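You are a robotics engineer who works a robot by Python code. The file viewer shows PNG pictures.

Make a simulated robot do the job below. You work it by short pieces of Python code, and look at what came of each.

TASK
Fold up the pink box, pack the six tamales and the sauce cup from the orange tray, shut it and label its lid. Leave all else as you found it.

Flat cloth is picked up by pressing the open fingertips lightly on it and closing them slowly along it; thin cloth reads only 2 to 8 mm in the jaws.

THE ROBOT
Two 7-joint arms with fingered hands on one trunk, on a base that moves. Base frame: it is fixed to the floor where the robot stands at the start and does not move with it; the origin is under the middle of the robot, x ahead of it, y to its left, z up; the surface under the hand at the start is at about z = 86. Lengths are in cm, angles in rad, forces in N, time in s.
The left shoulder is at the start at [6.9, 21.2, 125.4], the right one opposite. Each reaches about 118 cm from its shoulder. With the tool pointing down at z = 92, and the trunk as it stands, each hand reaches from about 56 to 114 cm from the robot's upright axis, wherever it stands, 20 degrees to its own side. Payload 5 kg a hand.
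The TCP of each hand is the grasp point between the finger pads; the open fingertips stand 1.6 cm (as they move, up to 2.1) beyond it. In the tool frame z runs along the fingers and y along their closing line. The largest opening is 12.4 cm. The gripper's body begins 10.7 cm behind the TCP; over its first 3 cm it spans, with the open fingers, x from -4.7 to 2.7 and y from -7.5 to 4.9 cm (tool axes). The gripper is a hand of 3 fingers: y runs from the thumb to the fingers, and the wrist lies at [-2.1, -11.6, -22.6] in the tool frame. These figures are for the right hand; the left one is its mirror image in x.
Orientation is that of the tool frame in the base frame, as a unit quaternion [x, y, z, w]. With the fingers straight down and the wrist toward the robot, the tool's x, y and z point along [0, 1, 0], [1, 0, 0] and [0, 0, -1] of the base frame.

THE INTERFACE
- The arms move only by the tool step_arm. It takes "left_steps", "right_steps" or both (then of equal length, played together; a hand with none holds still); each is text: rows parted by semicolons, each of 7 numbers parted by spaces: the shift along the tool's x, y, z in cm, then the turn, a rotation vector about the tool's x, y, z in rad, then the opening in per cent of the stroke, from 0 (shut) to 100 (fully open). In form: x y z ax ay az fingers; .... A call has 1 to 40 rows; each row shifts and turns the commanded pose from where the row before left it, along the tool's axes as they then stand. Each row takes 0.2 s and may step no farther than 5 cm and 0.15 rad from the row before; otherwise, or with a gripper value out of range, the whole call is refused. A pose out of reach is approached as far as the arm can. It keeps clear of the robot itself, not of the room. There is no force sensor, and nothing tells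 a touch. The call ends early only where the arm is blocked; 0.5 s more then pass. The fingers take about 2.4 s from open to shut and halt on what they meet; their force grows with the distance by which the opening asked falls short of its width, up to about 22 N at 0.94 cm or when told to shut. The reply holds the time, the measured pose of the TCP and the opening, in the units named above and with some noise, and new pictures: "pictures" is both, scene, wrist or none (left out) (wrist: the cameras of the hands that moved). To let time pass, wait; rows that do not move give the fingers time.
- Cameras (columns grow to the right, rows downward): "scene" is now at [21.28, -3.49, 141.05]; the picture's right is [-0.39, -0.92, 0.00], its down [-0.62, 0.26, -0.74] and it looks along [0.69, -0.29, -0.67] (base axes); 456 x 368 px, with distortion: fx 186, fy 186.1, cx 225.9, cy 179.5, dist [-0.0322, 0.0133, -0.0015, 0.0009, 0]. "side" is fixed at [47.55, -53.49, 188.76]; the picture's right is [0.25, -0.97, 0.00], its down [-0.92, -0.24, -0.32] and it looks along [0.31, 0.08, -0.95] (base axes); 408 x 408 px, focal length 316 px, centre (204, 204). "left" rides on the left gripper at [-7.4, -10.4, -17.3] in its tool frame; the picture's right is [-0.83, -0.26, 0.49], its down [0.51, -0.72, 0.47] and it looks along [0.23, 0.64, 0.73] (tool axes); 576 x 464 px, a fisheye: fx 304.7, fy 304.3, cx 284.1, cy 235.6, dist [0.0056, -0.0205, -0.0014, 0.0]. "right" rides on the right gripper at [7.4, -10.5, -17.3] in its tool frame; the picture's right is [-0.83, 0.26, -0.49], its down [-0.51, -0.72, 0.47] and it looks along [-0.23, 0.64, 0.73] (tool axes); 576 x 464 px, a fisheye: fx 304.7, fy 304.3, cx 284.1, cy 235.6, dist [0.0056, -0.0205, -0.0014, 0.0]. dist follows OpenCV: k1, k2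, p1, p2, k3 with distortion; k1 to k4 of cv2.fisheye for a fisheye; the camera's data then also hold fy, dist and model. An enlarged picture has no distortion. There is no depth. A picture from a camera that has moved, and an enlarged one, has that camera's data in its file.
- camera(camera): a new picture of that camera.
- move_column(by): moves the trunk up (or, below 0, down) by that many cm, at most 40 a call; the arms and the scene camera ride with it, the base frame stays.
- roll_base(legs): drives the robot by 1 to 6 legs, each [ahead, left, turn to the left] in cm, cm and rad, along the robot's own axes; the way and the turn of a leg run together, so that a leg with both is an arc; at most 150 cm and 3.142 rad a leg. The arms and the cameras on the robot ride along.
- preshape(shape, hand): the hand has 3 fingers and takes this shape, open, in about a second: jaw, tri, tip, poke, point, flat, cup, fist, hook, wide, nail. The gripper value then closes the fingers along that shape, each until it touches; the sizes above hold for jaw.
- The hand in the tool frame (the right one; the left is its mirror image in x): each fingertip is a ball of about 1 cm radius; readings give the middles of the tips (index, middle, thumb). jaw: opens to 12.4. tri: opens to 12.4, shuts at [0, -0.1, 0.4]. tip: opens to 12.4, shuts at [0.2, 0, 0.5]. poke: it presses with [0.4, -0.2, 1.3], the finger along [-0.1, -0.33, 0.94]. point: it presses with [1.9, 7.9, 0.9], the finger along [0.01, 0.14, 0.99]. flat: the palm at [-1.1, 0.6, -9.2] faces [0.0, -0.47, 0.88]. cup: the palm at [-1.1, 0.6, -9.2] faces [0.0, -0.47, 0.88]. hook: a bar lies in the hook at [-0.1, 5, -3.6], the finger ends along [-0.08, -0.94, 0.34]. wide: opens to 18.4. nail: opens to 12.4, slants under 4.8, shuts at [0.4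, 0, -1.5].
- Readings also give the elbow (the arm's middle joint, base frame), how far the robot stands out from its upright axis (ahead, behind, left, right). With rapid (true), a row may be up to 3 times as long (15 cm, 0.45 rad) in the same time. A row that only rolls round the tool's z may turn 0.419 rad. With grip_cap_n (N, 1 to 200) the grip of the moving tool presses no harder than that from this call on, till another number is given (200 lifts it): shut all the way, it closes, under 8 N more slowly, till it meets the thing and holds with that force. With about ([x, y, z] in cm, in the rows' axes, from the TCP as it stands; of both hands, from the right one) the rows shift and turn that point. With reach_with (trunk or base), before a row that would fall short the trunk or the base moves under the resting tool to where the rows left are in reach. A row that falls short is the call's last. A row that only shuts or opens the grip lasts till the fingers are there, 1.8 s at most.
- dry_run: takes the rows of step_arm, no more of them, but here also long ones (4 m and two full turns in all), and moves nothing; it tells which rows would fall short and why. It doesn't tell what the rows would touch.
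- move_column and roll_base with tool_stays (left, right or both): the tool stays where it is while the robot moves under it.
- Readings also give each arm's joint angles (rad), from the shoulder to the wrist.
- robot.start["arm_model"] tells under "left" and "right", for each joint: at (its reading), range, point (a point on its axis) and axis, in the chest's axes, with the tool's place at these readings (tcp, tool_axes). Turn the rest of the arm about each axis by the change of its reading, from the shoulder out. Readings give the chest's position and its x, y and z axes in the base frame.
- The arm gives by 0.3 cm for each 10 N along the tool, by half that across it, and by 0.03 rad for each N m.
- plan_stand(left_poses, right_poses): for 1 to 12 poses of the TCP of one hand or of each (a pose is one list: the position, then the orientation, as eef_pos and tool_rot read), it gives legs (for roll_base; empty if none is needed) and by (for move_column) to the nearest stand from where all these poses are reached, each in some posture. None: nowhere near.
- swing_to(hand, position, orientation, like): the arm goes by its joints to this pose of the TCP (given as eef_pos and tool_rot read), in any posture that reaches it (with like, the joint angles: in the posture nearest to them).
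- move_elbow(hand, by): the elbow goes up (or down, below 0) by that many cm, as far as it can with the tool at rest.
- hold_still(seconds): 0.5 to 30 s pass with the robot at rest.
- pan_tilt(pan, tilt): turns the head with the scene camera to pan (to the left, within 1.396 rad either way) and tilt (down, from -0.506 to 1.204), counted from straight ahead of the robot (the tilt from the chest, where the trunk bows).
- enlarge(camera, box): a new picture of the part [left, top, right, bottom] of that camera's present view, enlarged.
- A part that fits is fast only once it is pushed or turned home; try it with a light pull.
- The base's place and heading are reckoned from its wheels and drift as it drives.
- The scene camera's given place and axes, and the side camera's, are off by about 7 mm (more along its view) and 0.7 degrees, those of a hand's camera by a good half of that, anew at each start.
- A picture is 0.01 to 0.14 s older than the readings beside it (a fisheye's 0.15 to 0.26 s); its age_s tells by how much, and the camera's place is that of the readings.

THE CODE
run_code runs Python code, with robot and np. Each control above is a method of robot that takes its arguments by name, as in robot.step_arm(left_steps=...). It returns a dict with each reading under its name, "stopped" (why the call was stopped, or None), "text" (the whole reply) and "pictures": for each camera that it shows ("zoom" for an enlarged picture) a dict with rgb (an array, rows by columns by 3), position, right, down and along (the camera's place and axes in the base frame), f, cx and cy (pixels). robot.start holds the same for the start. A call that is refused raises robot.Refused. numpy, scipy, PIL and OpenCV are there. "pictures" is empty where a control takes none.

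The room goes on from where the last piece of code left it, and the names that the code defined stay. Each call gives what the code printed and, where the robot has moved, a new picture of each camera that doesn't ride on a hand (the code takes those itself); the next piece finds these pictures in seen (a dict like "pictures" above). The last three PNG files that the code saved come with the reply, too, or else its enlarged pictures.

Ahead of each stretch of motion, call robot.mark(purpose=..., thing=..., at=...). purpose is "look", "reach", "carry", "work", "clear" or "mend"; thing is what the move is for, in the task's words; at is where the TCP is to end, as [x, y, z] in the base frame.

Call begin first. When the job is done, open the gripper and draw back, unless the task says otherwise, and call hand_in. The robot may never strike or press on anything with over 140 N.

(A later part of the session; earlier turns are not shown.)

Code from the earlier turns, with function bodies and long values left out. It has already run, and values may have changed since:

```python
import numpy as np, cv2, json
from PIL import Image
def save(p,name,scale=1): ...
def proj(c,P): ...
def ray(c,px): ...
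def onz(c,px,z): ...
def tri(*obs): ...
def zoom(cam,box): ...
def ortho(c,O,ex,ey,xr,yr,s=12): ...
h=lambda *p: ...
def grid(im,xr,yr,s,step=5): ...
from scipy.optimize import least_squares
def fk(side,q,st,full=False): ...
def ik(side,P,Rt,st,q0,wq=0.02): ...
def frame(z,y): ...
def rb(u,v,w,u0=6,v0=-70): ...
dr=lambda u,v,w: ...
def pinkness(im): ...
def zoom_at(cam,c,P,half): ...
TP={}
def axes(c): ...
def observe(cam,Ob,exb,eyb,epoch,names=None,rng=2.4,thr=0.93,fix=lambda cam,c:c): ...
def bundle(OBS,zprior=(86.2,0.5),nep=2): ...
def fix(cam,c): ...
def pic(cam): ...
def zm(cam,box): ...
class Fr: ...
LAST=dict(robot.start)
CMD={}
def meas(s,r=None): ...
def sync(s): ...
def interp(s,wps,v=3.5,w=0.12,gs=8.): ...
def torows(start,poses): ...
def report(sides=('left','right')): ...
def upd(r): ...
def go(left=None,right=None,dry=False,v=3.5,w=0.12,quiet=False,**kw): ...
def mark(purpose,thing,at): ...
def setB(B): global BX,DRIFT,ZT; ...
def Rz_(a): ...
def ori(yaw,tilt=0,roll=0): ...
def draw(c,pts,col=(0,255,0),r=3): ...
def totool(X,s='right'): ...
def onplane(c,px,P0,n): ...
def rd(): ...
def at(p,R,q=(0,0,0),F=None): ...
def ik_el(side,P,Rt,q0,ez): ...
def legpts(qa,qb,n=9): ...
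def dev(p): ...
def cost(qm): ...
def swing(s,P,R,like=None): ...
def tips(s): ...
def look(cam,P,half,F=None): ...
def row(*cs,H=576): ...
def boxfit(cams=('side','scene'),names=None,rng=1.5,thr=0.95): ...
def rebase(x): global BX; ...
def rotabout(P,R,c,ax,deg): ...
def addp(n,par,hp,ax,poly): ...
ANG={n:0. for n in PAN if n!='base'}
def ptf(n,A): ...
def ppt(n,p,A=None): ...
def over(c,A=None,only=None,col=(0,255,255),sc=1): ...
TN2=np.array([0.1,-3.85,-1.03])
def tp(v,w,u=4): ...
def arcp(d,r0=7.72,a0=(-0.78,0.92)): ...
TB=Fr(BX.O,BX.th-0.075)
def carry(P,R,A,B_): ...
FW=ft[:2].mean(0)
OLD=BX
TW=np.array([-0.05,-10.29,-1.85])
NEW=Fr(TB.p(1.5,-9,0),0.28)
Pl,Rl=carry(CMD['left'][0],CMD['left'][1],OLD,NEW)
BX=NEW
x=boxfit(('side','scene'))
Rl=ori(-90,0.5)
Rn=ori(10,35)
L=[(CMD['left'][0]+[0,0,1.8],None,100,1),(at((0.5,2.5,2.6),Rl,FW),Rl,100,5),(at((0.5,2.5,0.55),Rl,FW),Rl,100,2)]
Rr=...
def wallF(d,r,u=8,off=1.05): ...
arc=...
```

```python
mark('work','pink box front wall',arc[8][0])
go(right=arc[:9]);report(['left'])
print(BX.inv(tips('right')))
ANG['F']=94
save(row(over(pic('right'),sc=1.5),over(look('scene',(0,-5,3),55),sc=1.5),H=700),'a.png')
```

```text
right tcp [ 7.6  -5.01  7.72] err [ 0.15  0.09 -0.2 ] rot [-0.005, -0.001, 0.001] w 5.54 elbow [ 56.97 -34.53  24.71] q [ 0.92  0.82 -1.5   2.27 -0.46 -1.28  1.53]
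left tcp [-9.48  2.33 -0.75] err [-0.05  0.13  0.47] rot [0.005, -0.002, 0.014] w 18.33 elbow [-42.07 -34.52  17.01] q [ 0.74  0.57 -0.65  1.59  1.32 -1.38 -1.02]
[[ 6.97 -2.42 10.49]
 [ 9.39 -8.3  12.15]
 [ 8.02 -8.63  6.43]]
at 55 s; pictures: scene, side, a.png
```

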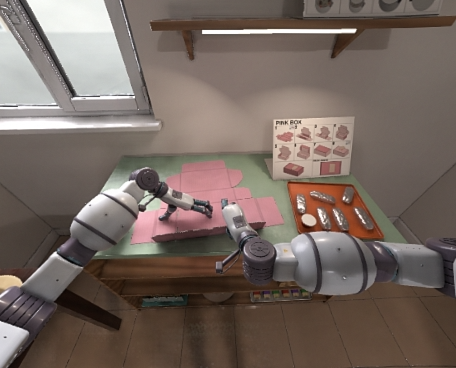

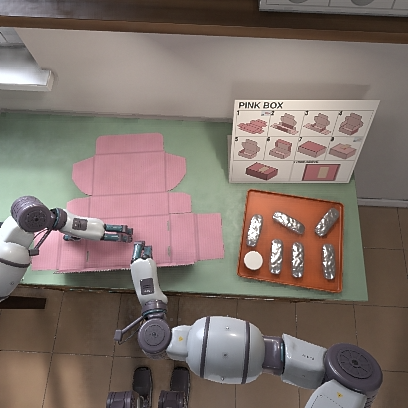

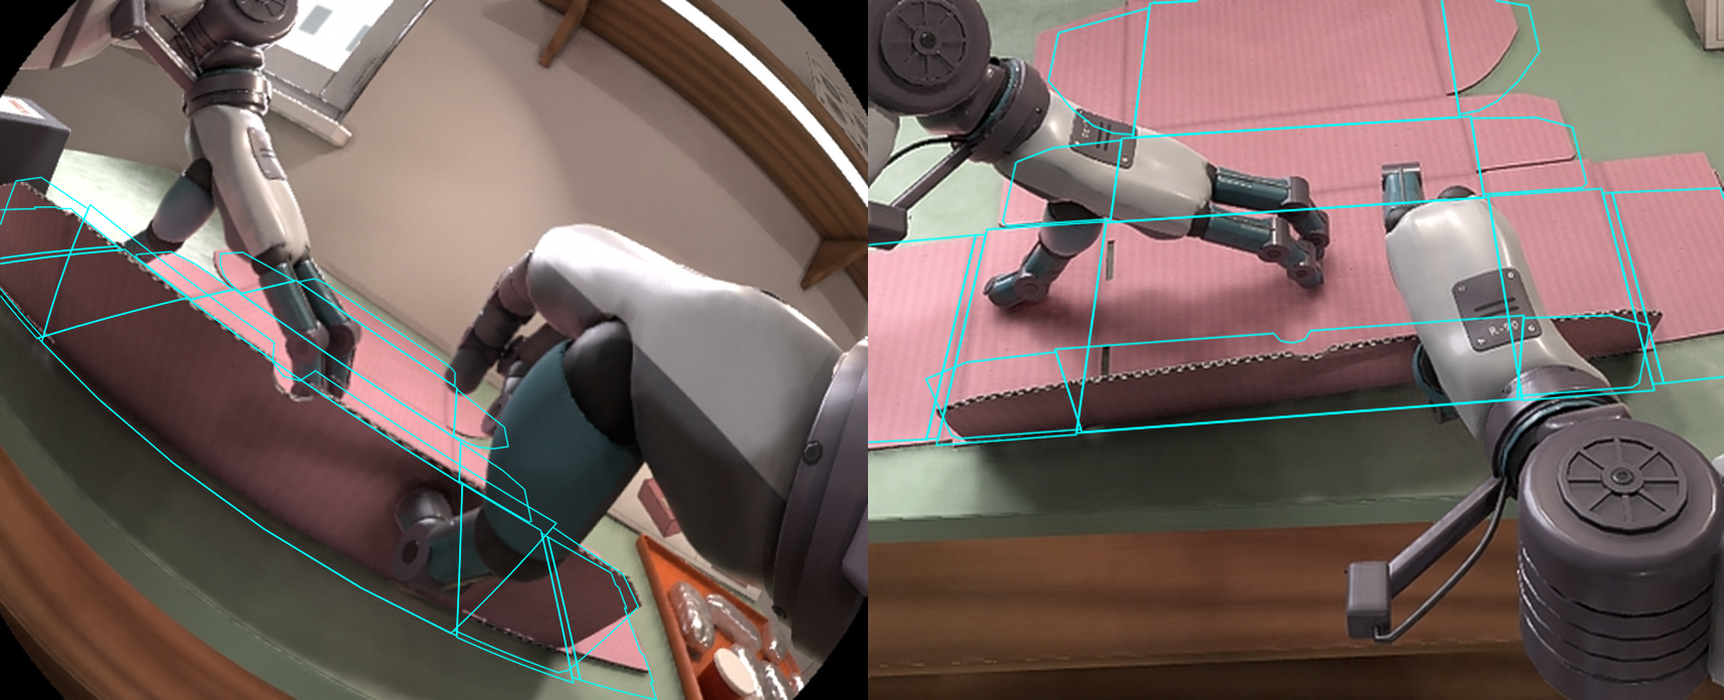

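```python
PRE=BX
BX=Fr(BX.p(-0.1,1.1,0),BX.th+0.055)
FL=[n for n in TP if not n.startswith(('earN','thumb','oN'))]
x=boxfit(('side',),rng=2.0,names=FL);rebase(x);x=boxfit(('side','scene'),names=FL);rebase(x);print(TB.inv(BX.O),BX.th)
ANG['F']=76
save(row(over(pic('right'),sc=1.5),over(look('scene',(0,-5,3),55),sc=1.5),H=700),'a.png')
save(over(pic('left'),sc=1.5),'b.png')
print(BX.inv(tips('right')),BX.inv(tips('left')))
```

```text
shift [0.4 0.4] turn 0.0168 n 18 res 0.026
shift [0.02 0.  ] turn 0.0007 n 31 res 0.022
[ 1.75 -6.77  0.  ] 0.3276739919916978
[[  6.37  -4.41  10.49]
 [  8.35 -10.45  12.15]
 [  6.97 -10.68   6.43]] [[  0.35   0.06   1.22]
 [  0.57   2.29   1.17]
 [-19.98   2.12   1.06]]
at 55 s; pictures: a.png, b.png
```

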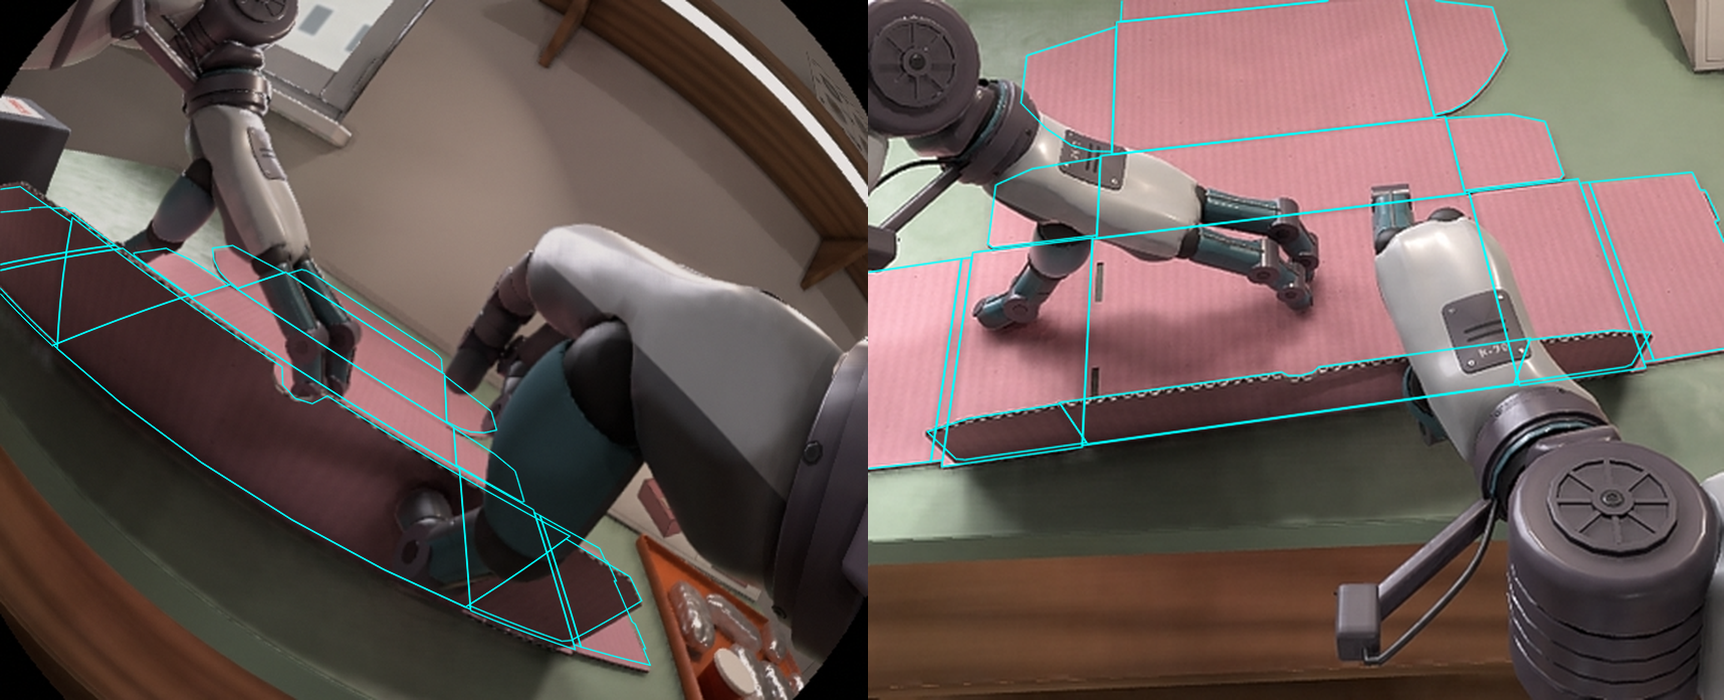

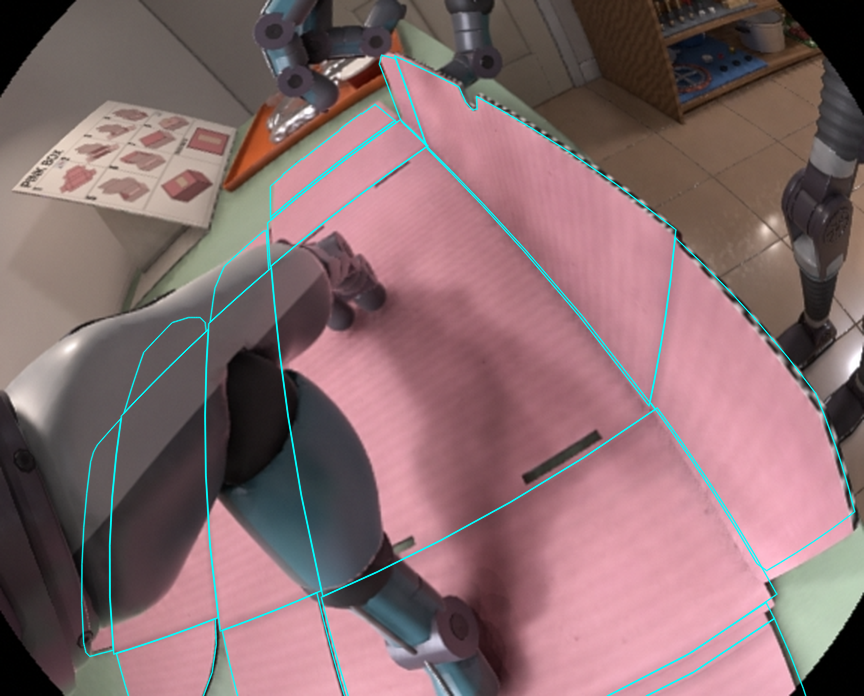

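```python
Pl,Rl=rotabout(CMD['left'][0],CMD['left'][1],tips('left')[2],BX.R[:,1],2.0)
L=[(Pl-[0,0,0.1],Rl,100,1)]
Rn=ori(6,35)
arc=[(at(wallF(d,r,u),Rn,TN2),Rn,45,1) for d,r,u in [(76,6.8,6),(78,6.9,4.5),(88,7,3.5),(99,7,3.5),(110,7,3.5),(120,7,3.5)]]
mark('work','pink box front wall',arc[-1][0])
go(left=L,right=arc)
ANG['F']=120
i1=over(pic('left'),sc=1.5)
x=boxfit(('side','scene'),names=FL);rebase(x)
i1=over(pic('left'),sc=1.5)
go(right=[(at(wallF(d,7,3.5),Rn,TN2),Rn,45,1) for d in (105,90,75,62)])
ANG['F']=90
save(row(i1,over(pic('left'),sc=1.5),H=696),'a.png')
```

```text
left tcp [-9.74  1.49 -0.78] err [-0.    0.11  0.9 ] rot [0.007, -0.036, 0.003] w 18.34 elbow [-44.79 -32.87  16.98] q [ 0.75  0.57 -0.65  1.59  1.32 -1.38 -1.03]
right tcp [ 3.12 -2.05  7.93] err [-0.09 -0.17 -0.12] rot [-0.007, -0.001, -0.004] w 5.54 elbow [ 49.98 -36.01  23.34] q [ 0.97  0.71 -1.47  2.16 -0.39 -1.26  1.5 ]
shift [-0. -0.] turn 0.0001 n 31 res 0.026
right tcp [ 3.21 -8.73  7.15] err [ 0.   -0.05 -0.  ] rot [0.001, -0.0, -0.005] w 5.55 elbow [ 50.9  -38.85  21.82] q [ 0.9   0.74 -1.52  2.26 -0.5  -1.35  1.51]
at 58 s; pictures: scene, side, a.png
```

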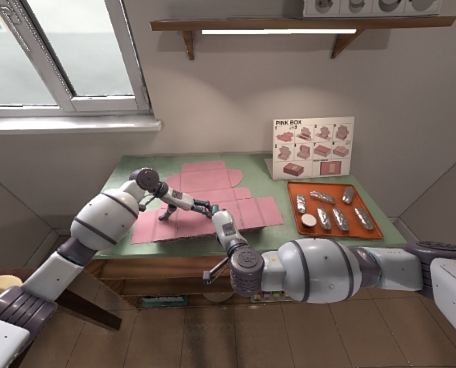

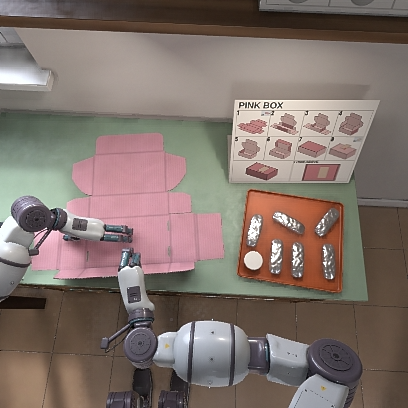

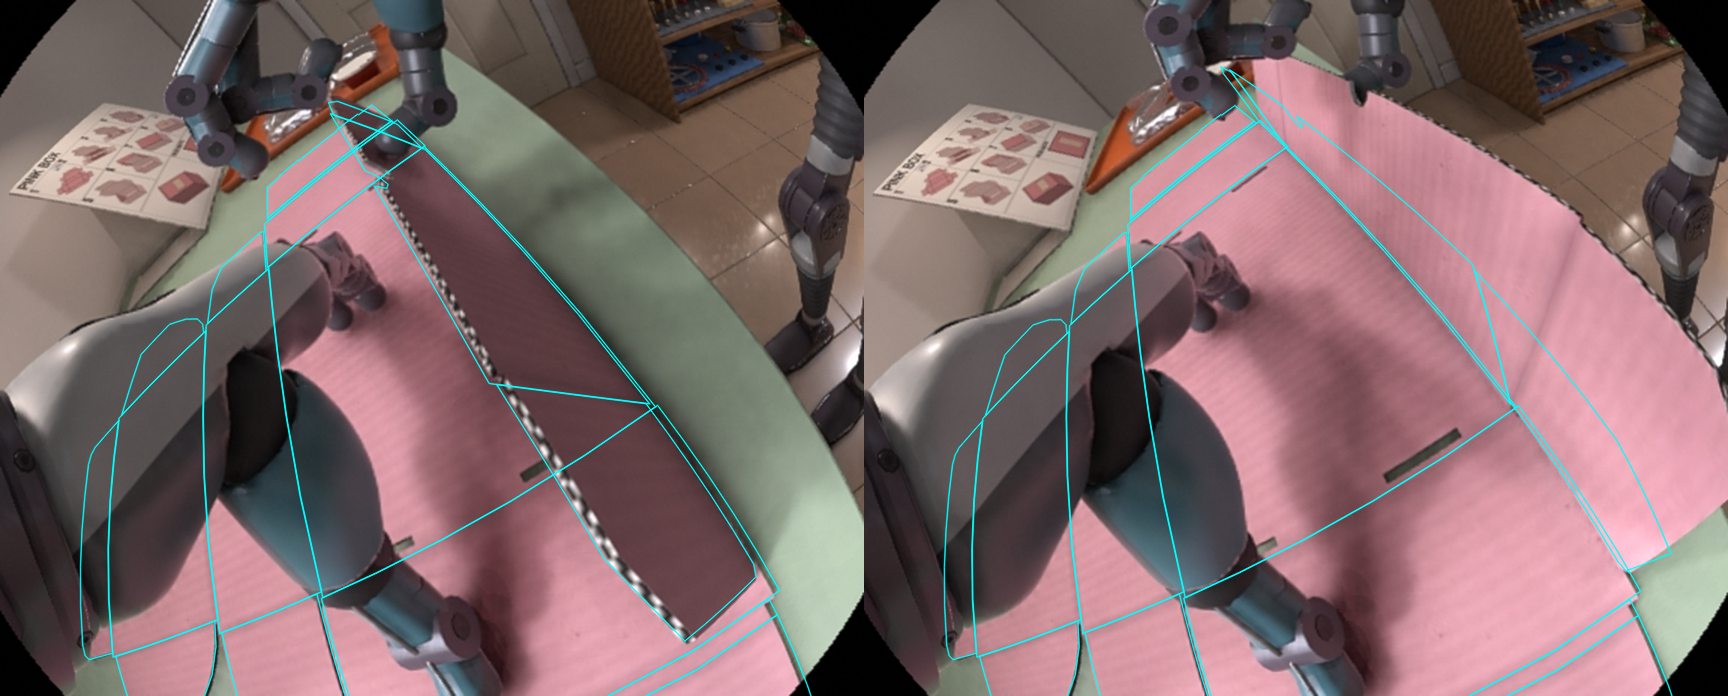

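```python
def fitang(names,obs,A=None):
    """obs: (panel, flat xy, cam, px)"""
    A=dict(A or ANG)
    def f(x):
        A.update(zip(names,x));return np.concatenate([(proj(c,BX.p(ppt(n,p,A)))[0]-np.array(px))/c['f']*np.linalg.norm(BX.p(ppt(n,p,A))-c['position']) for n,p,c,px in obs])
    s=least_squares(f,[A[n] for n in names]);A.update(zip(names,s.x));print(dict(zip(names,np.round(s.x,1).tolist())),np.round(s.fun,2));return A
cl=pic('left')
ANG=fitang(['F'],[('F',(-13.5,-16.45),cl,((1579-864)/1.5,213/1.5)),('F',(13.5,-16.45),cl,((1272-864)/1.5,59/1.5))])
save(row(over(look('right',(3.5,-12,6),60)),over(look('left',(3.5,-12,7),40)),H=700),'a.png')
```

```text
{'F': 66.4} [-0.19 -0.01  0.01 -0.58]
at 58 s; pictures: a.png
```

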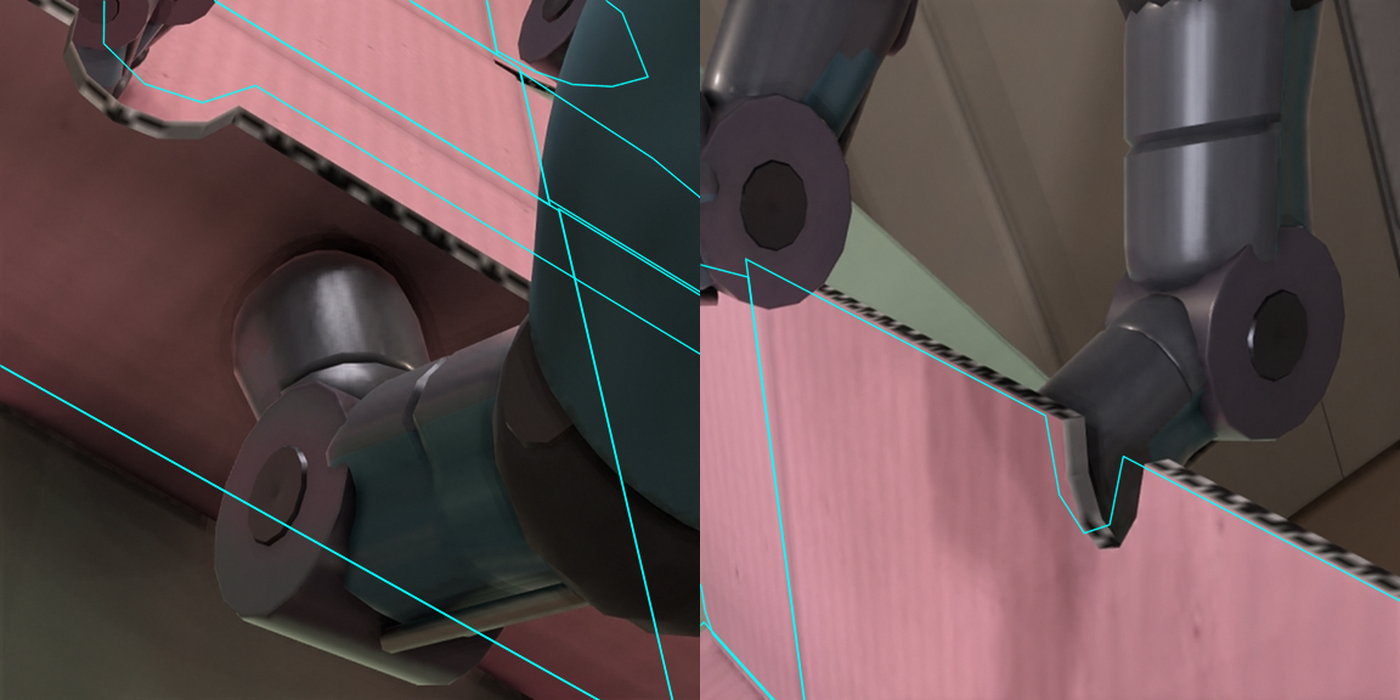

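```python
mark('clear','pink box front wall',at(wallF(28,7,3.5),Rn,TN2))
go(right=[(at(wallF(d,7,3.5),Rn,TN2),Rn,45,1) for d in (50,39,28)])
cl=pic('left');im=cl['rgb'].copy()
for d in (30,40,50,60):
    im=over(dict(cl,rgb=im),dict(ANG,F=d),only=['F'])
b=look('right',(3.5,-13,5),110);im2=b['rgb']
for d in (30,40,50,60):
    im2=over(dict(b,rgb=im2),dict(ANG,F=d),only=['F'])
save(row(im,im2,H=800),'a.png')
```

```text
right tcp [  3.2  -11.28   3.72] err [-0.01 -0.15 -0.1 ] rot [-0.001, 0.0, -0.002] w 5.55 elbow [ 50.81 -40.38  20.7 ] q [ 0.84  0.74 -1.55  2.25 -0.59 -1.35  1.55]
at 59 s; pictures: scene, side, a.png
```

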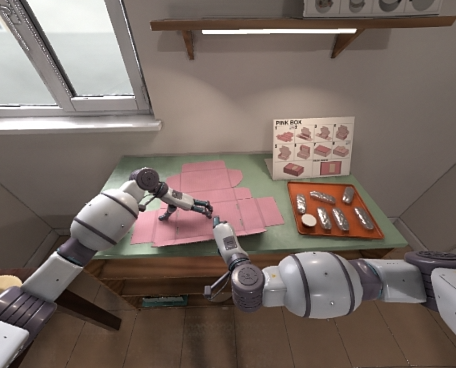

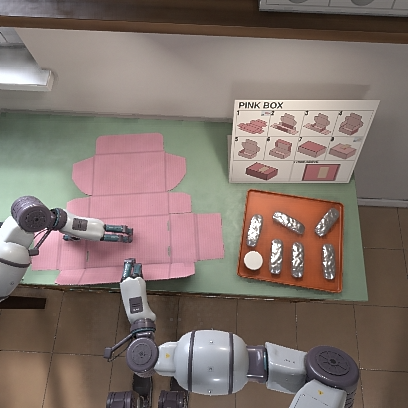

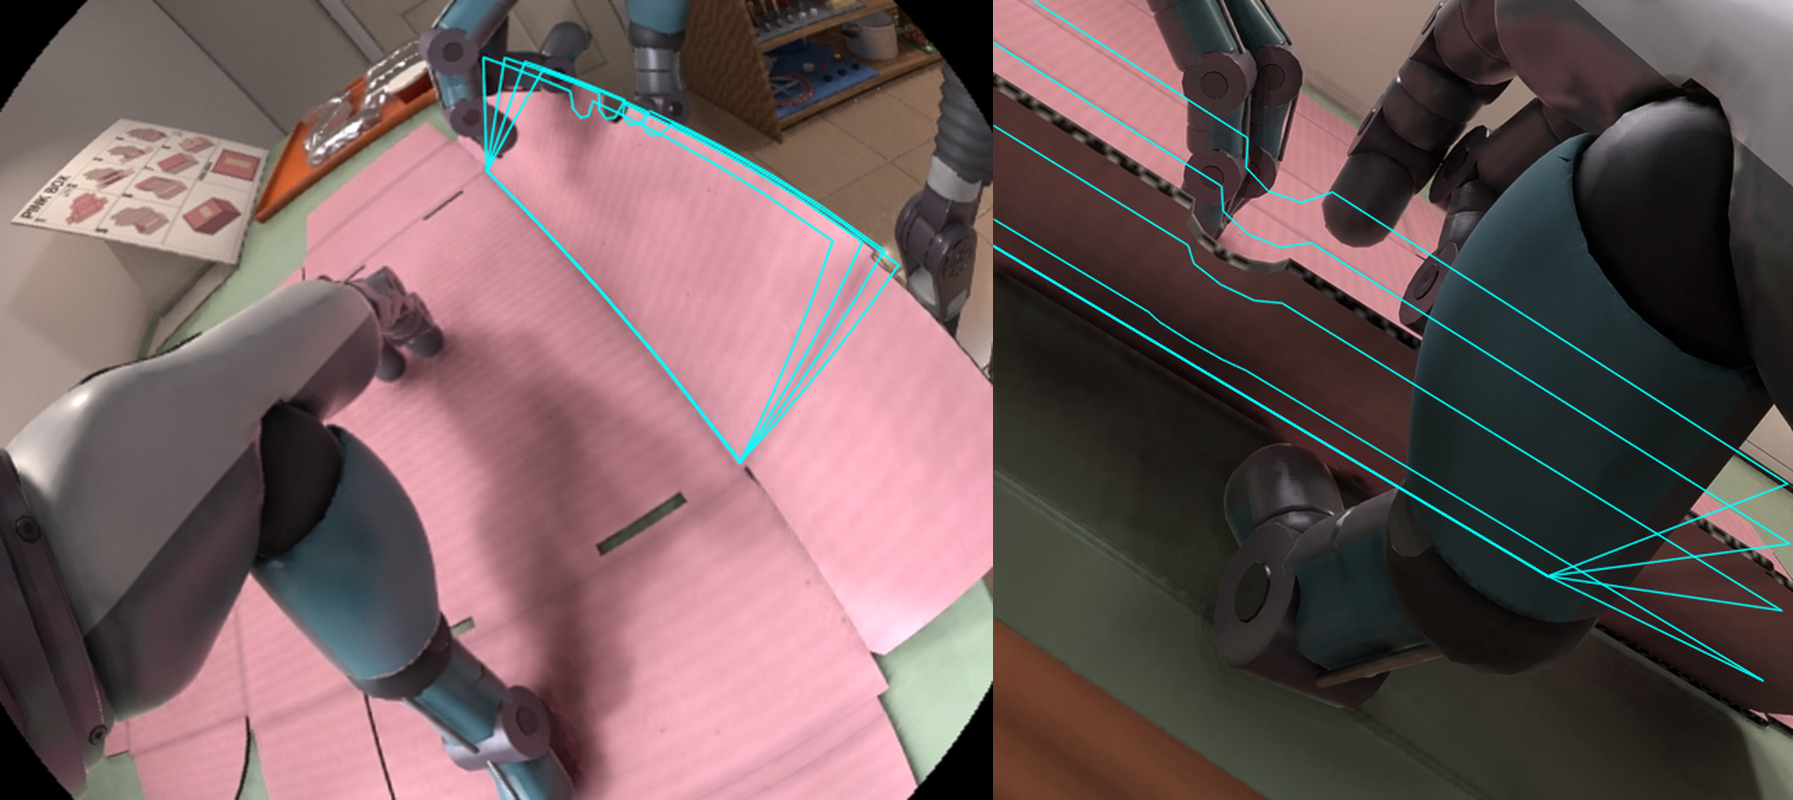

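```python
ANG['F']=47
Rl=ori(-90,-1.0)
mark('reach','pink box base',at((1,5,0.1),Rl,FW))
go(left=[(CMD['left'][0]+[0,0,1.9],None,100,1),(at((1,5,2.0),Rl,FW),Rl,100,1),(at((1,5,0.05),Rl,FW),Rl,100,2)])
R2=ori(6,28)
arc=[(at(wallF(d,r,u),R_,TN2),R_,45,1) for d,r,u,R_ in [(42,7,3.5,Rn),(58,7,3.5,Rn),(74,7,3.5,Rn),(90,7,3.8,Rn),(104,7,4.5,Rn),(118,7,5.5,Rn),(130,7,6.5,R2),(141,7,7,R2),(150,7,7,R2)]]
mark('work','pink box front wall',arc[-1][0])
go(right=arc);print(BX.inv(tips('right')))
x=boxfit(('side','scene'),names=FL);rebase(x)
ANG['F']=150
save(row(over(pic('left'),sc=1.5),over(pic('right'),sc=1.5),H=696),'a.png')
```

```text
left tcp [-8.95  4.92 -0.89] err [0.02 0.22 0.57] rot [0.001, -0.022, 0.004] w 18.35 elbow [-43.   -31.08  16.98] q [ 0.79  0.53 -0.65  1.51  1.29 -1.36 -0.99]
right tcp [6.54 0.99 5.93] err [-0.16 -0.22  0.52] rot [-0.008, -0.0, 0.002] w 5.51 elbow [ 51.83 -35.21  26.17] q [ 1.03  0.76 -1.45  2.09 -0.19 -1.16  1.46]
[[ 6.06  3.94  8.34]
 [ 8.04 -1.82 10.73]
 [ 6.85 -2.79  5.16]]
shift [0.24 0.58] turn 0.0334 n 26 res 0.081
at 63 s; pictures: scene, side, a.png
```

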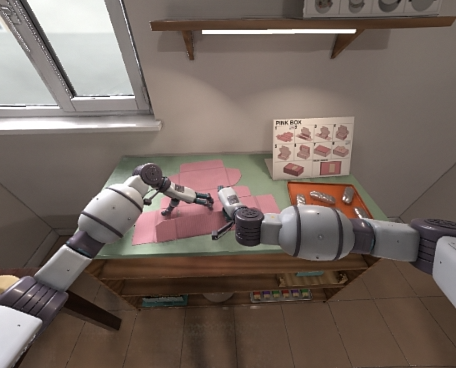

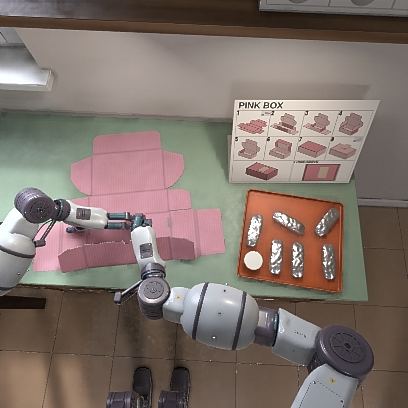

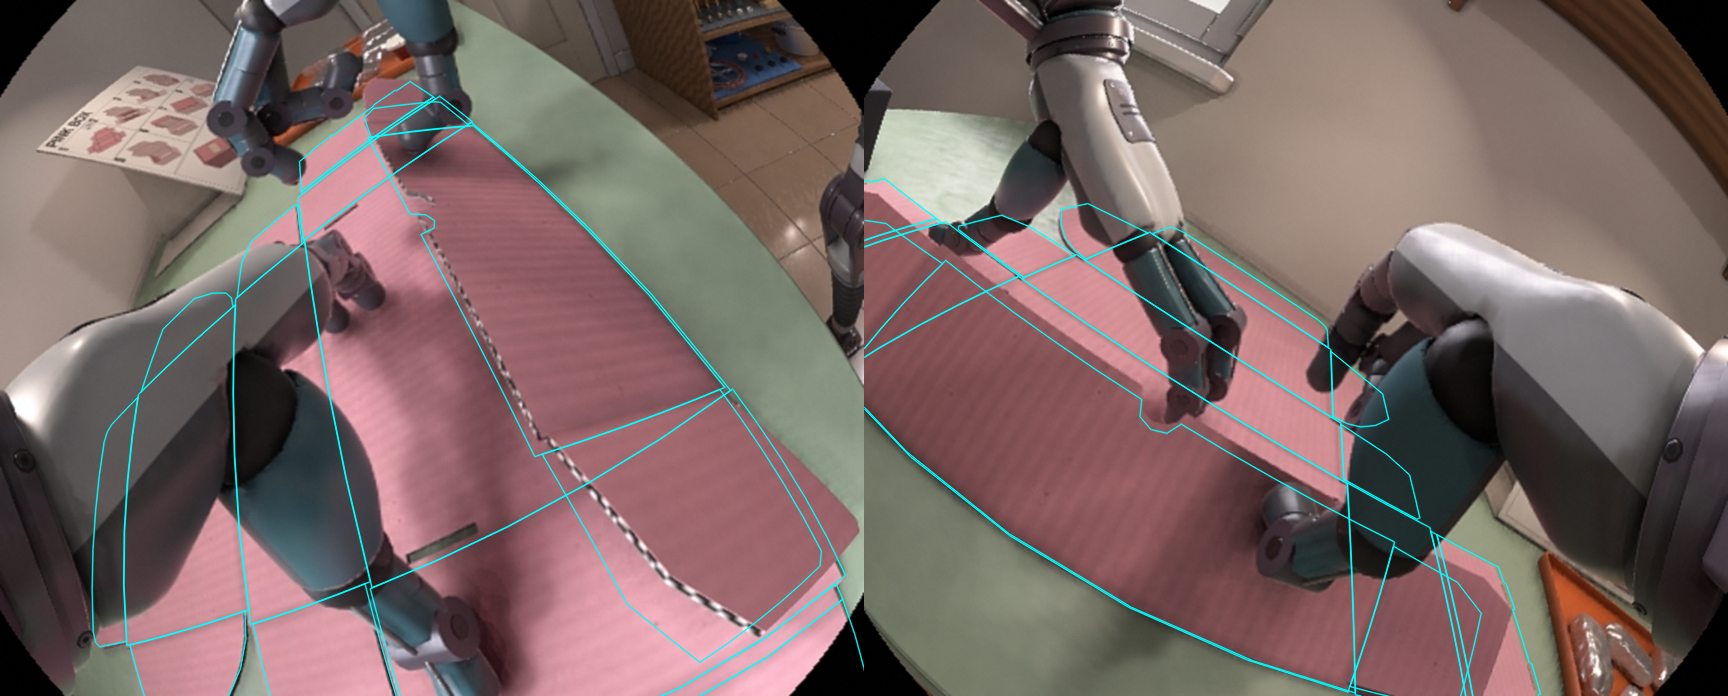

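```python
cl=pic('left')
ANG=fitang(['F','eFL'],[('F',(-13.5,-16.45),cl,(541/1.5,439/1.5)),('eFL',(-21.2,-14.6),cl,(762/1.5,636/1.5)),('eFL',(-21.2,-8.9),cl,(858/1.5,535/1.5))])
z=zm('left',[430,220,576,366])
mark('clear','pink box front wall',at(wallF(45,7,5),Rn,TN2))
go(right=[(at(wallF(d,7,u),Rn,TN2),Rn,45,1) for d,u in ((130,7),(110,6),(90,5),(70,5),(45,5))])
cl=pic('left');im=cl['rgb'].copy()
for d in (50,60,70,80):
    im=over(dict(cl,rgb=im),dict(ANG,F=d),only=['F'])
b=look('right',(3.5,-13,6),110);im2=b['rgb']
for d in (50,60,70,80):
    im2=over(dict(b,rgb=im2),dict(ANG,F=d),only=['F'])
save(row(z,im,im2,H=640),'a.png')
```

```text
{'F': 143.1, 'eFL': -13.8} [ 0.04 -0.01 -0.07 -0.08 -0.05 -0.04]
right tcp [  4.91 -10.16   5.7 ] err [ 0.08 -0.01  0.03] rot [-0.002, 0.004, 0.002] w 5.6 elbow [ 51.42 -42.94  22.75] q [ 0.87  0.8  -1.52  2.27 -0.54 -1.3   1.54]
at 64 s; pictures: scene, side
```

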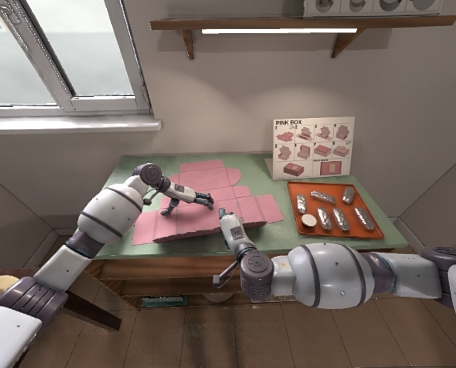

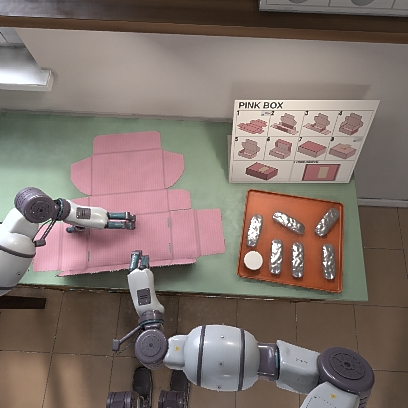

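```python
save(row(z,im,im2,H=640),'a2.png')
import os;print(os.listdir('.')[-5:],len(os.listdir('.')))
```

```text
['printed.txt', 'card3.png', 'o2.png', 'pics', 'b.png'] 20
at 64 s; pictures: none, as the robot has not moved
```

```python
def save(p,name,scale=1):
    im=Image.fromarray(p['rgb'] if isinstance(p,dict) else p);scale=min(scale,1900/max(im.size))
    if scale!=1: im=im.resize((int(im.width*scale),int(im.height*scale)),Image.LANCZOS)
    im.save(name)
save(row(im,im2,H=800),'a.png');save(z,'b.png',1.3)
```

```text
at 64 s; pictures: a.png, b.png
```

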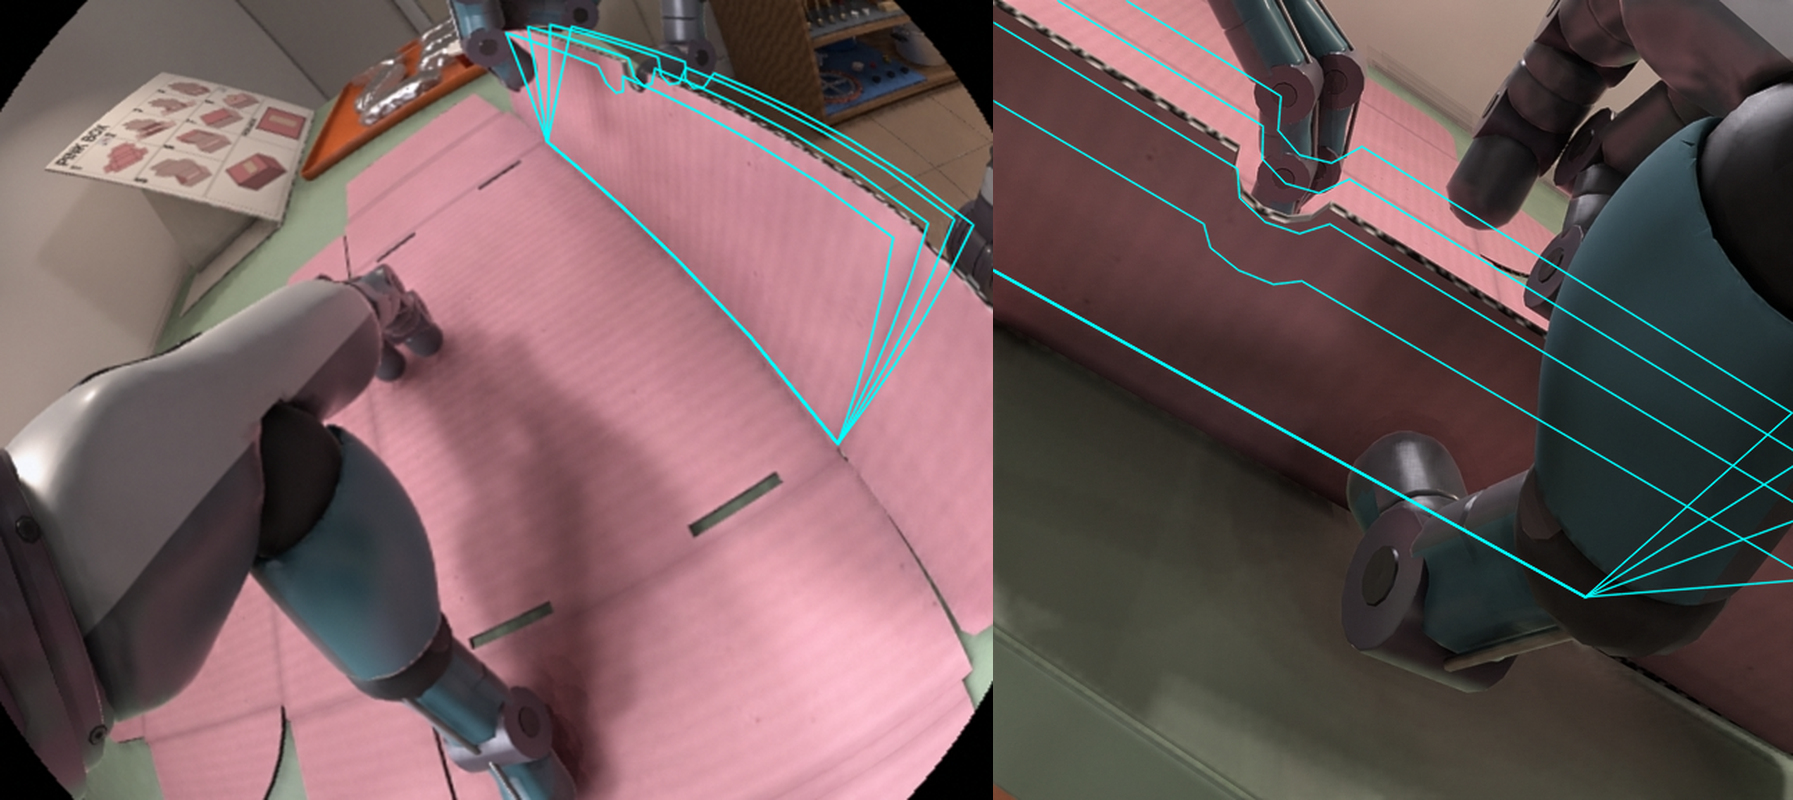

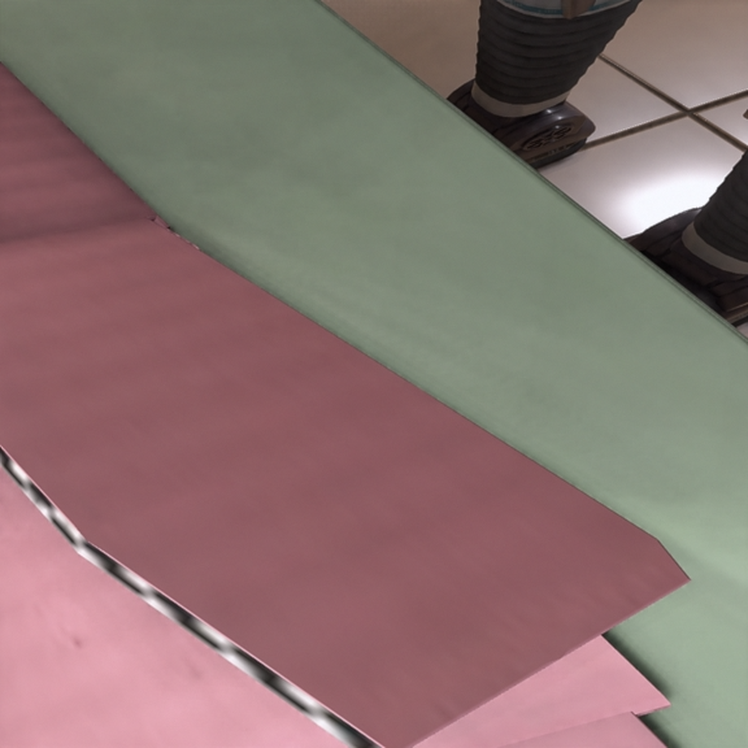

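```python
x=boxfit(('side','scene'),names=FL);rebase(x);print(TB.inv(BX.O),BX.th)
ANG.update(F=66,eFL=0)
def wallpt(side,deg,a_,n_,h_,wall=-1):
    """a: outward along u from the corner, n: inward normal, h: up the wall; wall -1 front, +1 back"""
    t=np.radians(deg);return np.array([side*(13.5+a_),wall*(8.2+h_*np.cos(t)-n_*np.sin(t)),0.1+h_*np.sin(t)+n_*np.cos(t)])
def earpath(side,deg,R_,psis,rad=4.5,h_=4.6):
    out=[]
    for ps in psis:
        t=np.radians(ps);a_=rad*np.cos(t)+1.15*np.sin(t);n_=rad*np.sin(t)-1.15*np.cos(t)
        nt=-1.8 if ps<115 else -1.2
        g=max(n_-nt-2.0,0.3);q=(0.85*side,g/2+1.0,0.45)
        out.append((at(wallpt(side,deg,a_,n_,h_),R_,q),R_,g/12.4*100,1))
    return out
Re=ori(0,20)
pre=lambda h_,n_=-4.2:at(wallpt(1,70,4.5,n_,h_),Re,(0.85,1.15,0.45))
mark('reach','pink box front right ear',pre(4.6))
go(right=[(at((9,-18.5,9.5),ori(3,28),TN2),ori(3,28),45,2),(at((15,-21,11),Re,TN2),Re,45,2)],quiet=True)
r=upd(robot.preshape(shape='jaw',hand='right'));CMD['right'][2]=100
go(right=[(pre(9,-5),Re,30),(pre(4.6),Re,3,3)])
print(LAST['right_fingertips'])
save(row(over(pic('right'),sc=1.5),over(look('side',(12,-8,3),45),sc=1.5),H=696),'a.png')
```

```text
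shift [0.04 0.02] turn 0.0018 n 32 res 0.055
[ 1.96 -6.14  0.  ] 0.36289955235014604
right tcp [ 18.03 -14.1    2.77] err [-0.82  0.85 -0.24] rot [0.027, -0.001, 0.009] w 0.43 elbow [ 59.53 -50.77  30.44] q [ 0.87  1.09 -1.47  2.33 -0.27 -1.16  1.55]
[[0.88, 1.12, 0.47], [-1.5, 1.42, 0.48], [0.01, -1.24, 0.42]]
at 70 s; pictures: scene, side, a.png
```

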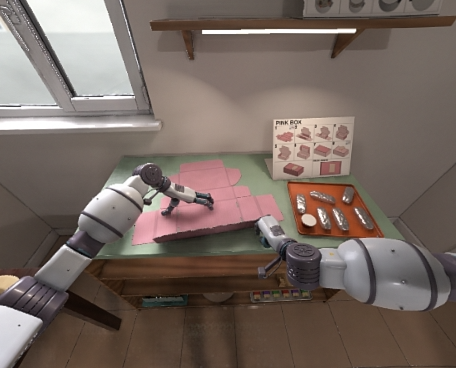

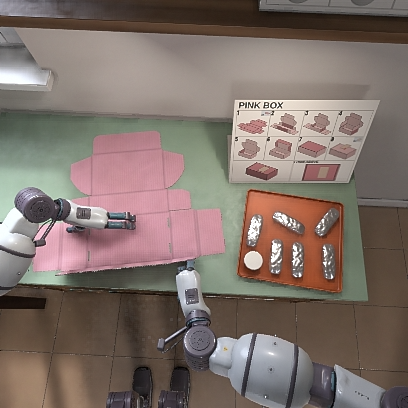

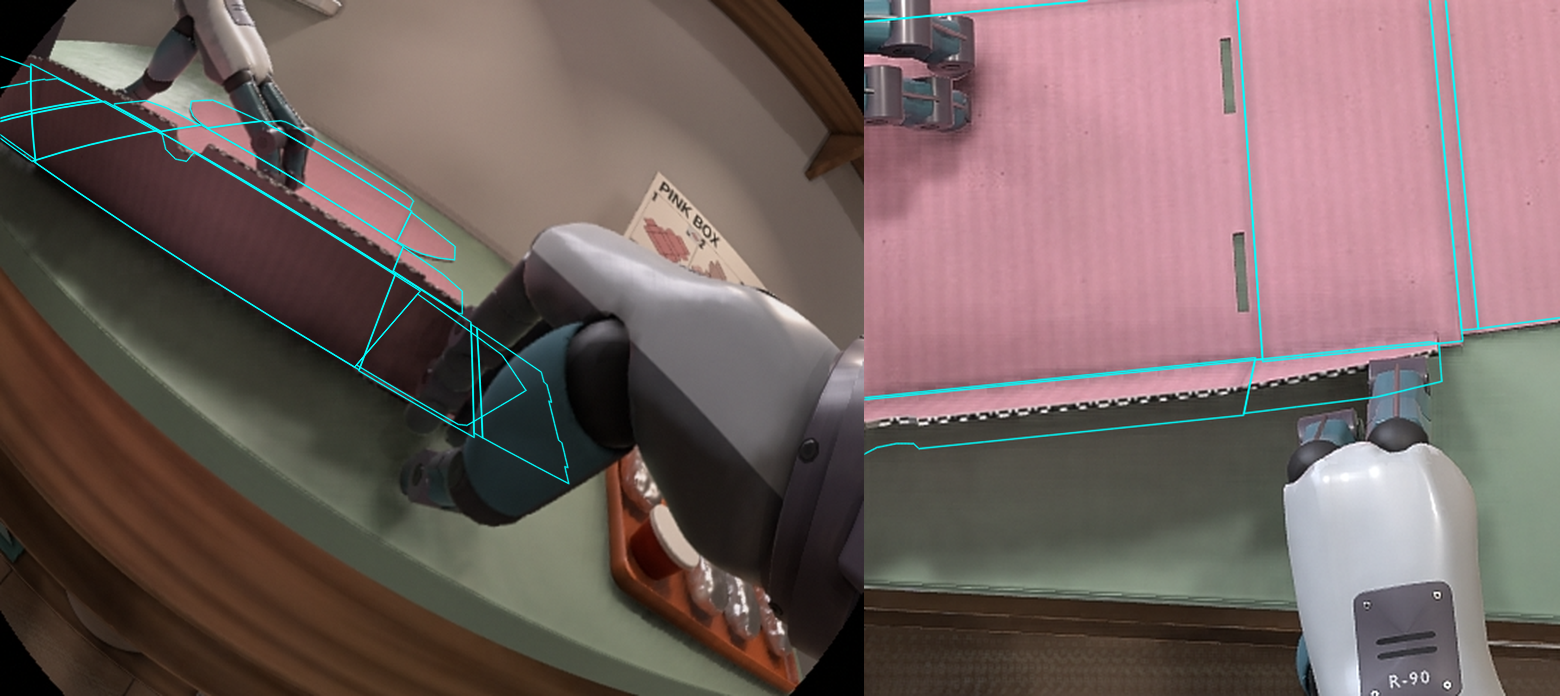

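```python
print(LAST['text'])
sync('right')
ep=earpath(1,70,Re,[0,20,40,60,80,100,120,140,160,175])
go(right=ep,dry=True)
print(robot.dry_run(right_steps='0 0 0 0 0 0 3')['text'],tips('right'))
```

```text
time: 69.8
left_eef_pos: [63.99, -15.24, 85.42]
left_tool_rot: [0.985, 0.171, 0.004, 0.005]
left_gripper_width: 18.4
left_shape: wide
left_fingertips: [[-0.79, 10.19, -2.04], [1.5, 10.14, -1.84], [0.05, -10.29, -2.02]]
left_joint angles: [0.787, 0.527, -0.648, 1.515, 1.288, -1.353, -0.986]
left_elbow: [18.8, 5.3, 103.26]
right_eef_pos: [56.0, -47.13, 88.89]
right_tool_rot: [0.554, 0.811, 0.154, 0.106]
right_gripper_width: 0.43
right_shape: jaw
right_fingertips: [[0.88, 1.12, 0.47], [-1.5, 1.42, 0.48], [0.01, -1.24, 0.42]]
right_joint angles: [0.866, 1.086, -1.47, 2.334, -0.265, -1.155, 1.552]
right_elbow: [36.45, -98.95, 116.56]
right joints allow a turn about the tool's z of: [1.222, -1.396]
trunk travel left (down, up): [-54.7, 1.6]
robot x, y, heading: [3.24, -43.63, 0.262]
stands out: [73.1, 26.0, 52.9, 69.6]
chest position: [2.59, -43.78, 136.85]
chest axes: [[0.9489, 0.2575, -0.1827], [-0.2618, 0.9651, 0.0002], [0.1764, 0.0476, 0.9832]]
head pan, tilt: [-0.099, 0.752]
10 rows: every row is in reach
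right fingertips at the last pose, as now bent (base frame): [[57.9, -36.6, 90.9], [59.0, -38.7, 91.0], [56.1, -38.2, 90.2]]
every row is in reach
right fingertips at the last pose, as now bent (base frame): [[56.7, -45.7, 88.8], [57.9, -47.8, 88.9], [54.9, -47.3, 88.0]] [[ 56.81 -45.87  88.86]
 [ 57.94 -47.98  88.97]
 [ 55.07 -47.48  88.04]]
at 70 s; pictures: scene, side
```

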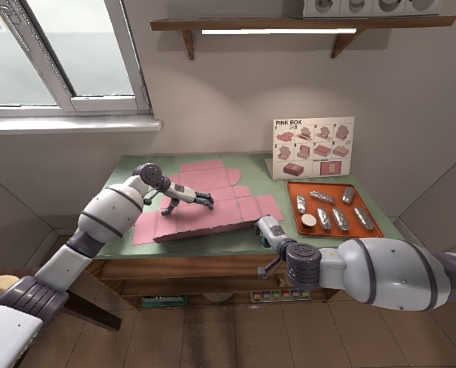

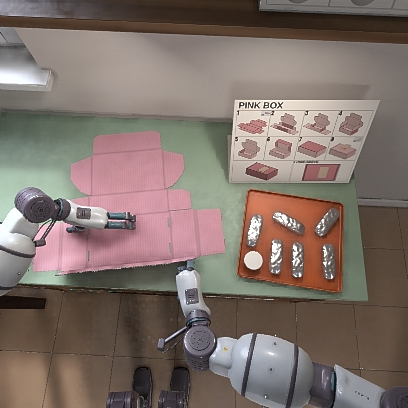

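```python
_upd=upd
def upd(r):
    LAST.update({k:v for k,v in r.items() if k!='pictures'})
    for l in r.get('text','').split('\n'):
        if l.split(':')[0] not in r and 'joints allow' not in l and l.strip(): print('  >>',l)
    return r
mark('work','pink box front right ear',ep[-1][0])
go(right=ep+[(None,None,0,2)],grip_cap_n=6)
print(BX.inv(tips('right')))
cl=look('left',(11,-8,4),60);cs=look('side',(12,-8,3),34);cr=pic('right')
save(row(over(cl,dict(ANG,F=70,eFR=160),['F','eFR']),over(cs,dict(ANG,F=70,eFR=160),['F','eFR']),cr,H=600),'a.png')
```

```text
right tcp [ 9.86 -9.79  5.09] err [-0.11 -0.02  0.19] rot [0.01, 0.005, -0.007] w 0.33 elbow [ 53.84 -42.54  26.52] q [ 0.96  0.87 -1.46  2.29 -0.14 -1.33  1.48]
[[  9.02  -8.91   5.  ]
 [ 11.45  -9.01   5.04]
 [  9.88 -10.37   4.67]]
at 74 s; pictures: scene, side, a.png
```

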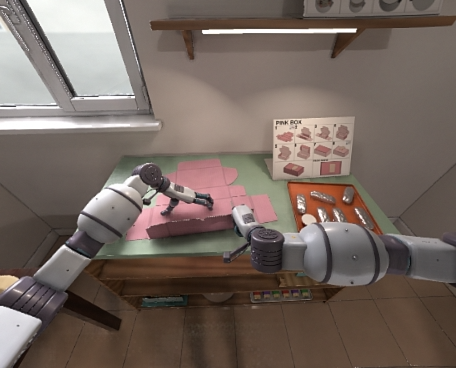

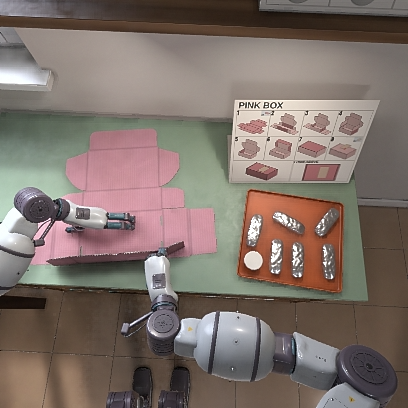

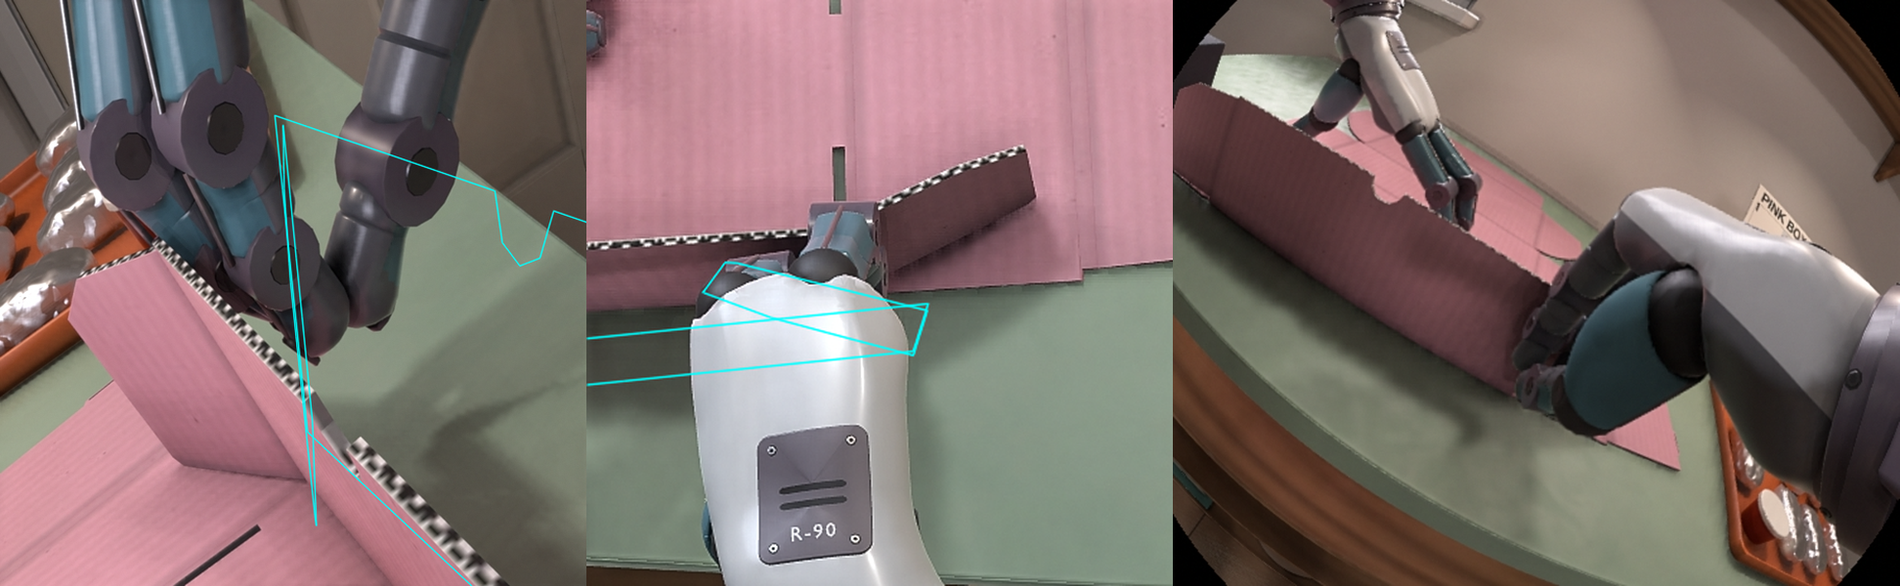

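```python
BX=Fr(BX.p(-2.2,0.6,0),BX.th-0.02)
x=boxfit(('side',),rng=2.2,names=FL);rebase(x);x=boxfit(('side','scene'),names=FL);rebase(x);print(TB.inv(BX.O),BX.th)
ANG.update(F=100,eFR=25)
a=zm('side',[0,110,230,340]);b=zm('scene',[70,170,200,275])
save(row(over(a,sc=2),over(b,sc=2),H=800),'a.png');save(over(pic('left'),sc=1.5),'b.png')
print(BX.inv(tips('left')),BX.inv(tips('right')))
```

```text
shift [-0.27  0.78] turn -0.0114 n 15 res 0.091
shift [-0.02  0.03] turn -0.0015 n 28 res 0.038
[-0.7 -5.1  0. ] 0.32998165248576516
[[  3.39   2.28   1.43]
 [  3.51   4.55   1.32]
 [-17.09   3.04   1.23]] [[ 11.84  -9.95   5.  ]
 [ 14.27  -9.97   5.04]
 [ 12.74 -11.37   4.67]]
at 74 s; pictures: a.png, b.png
```

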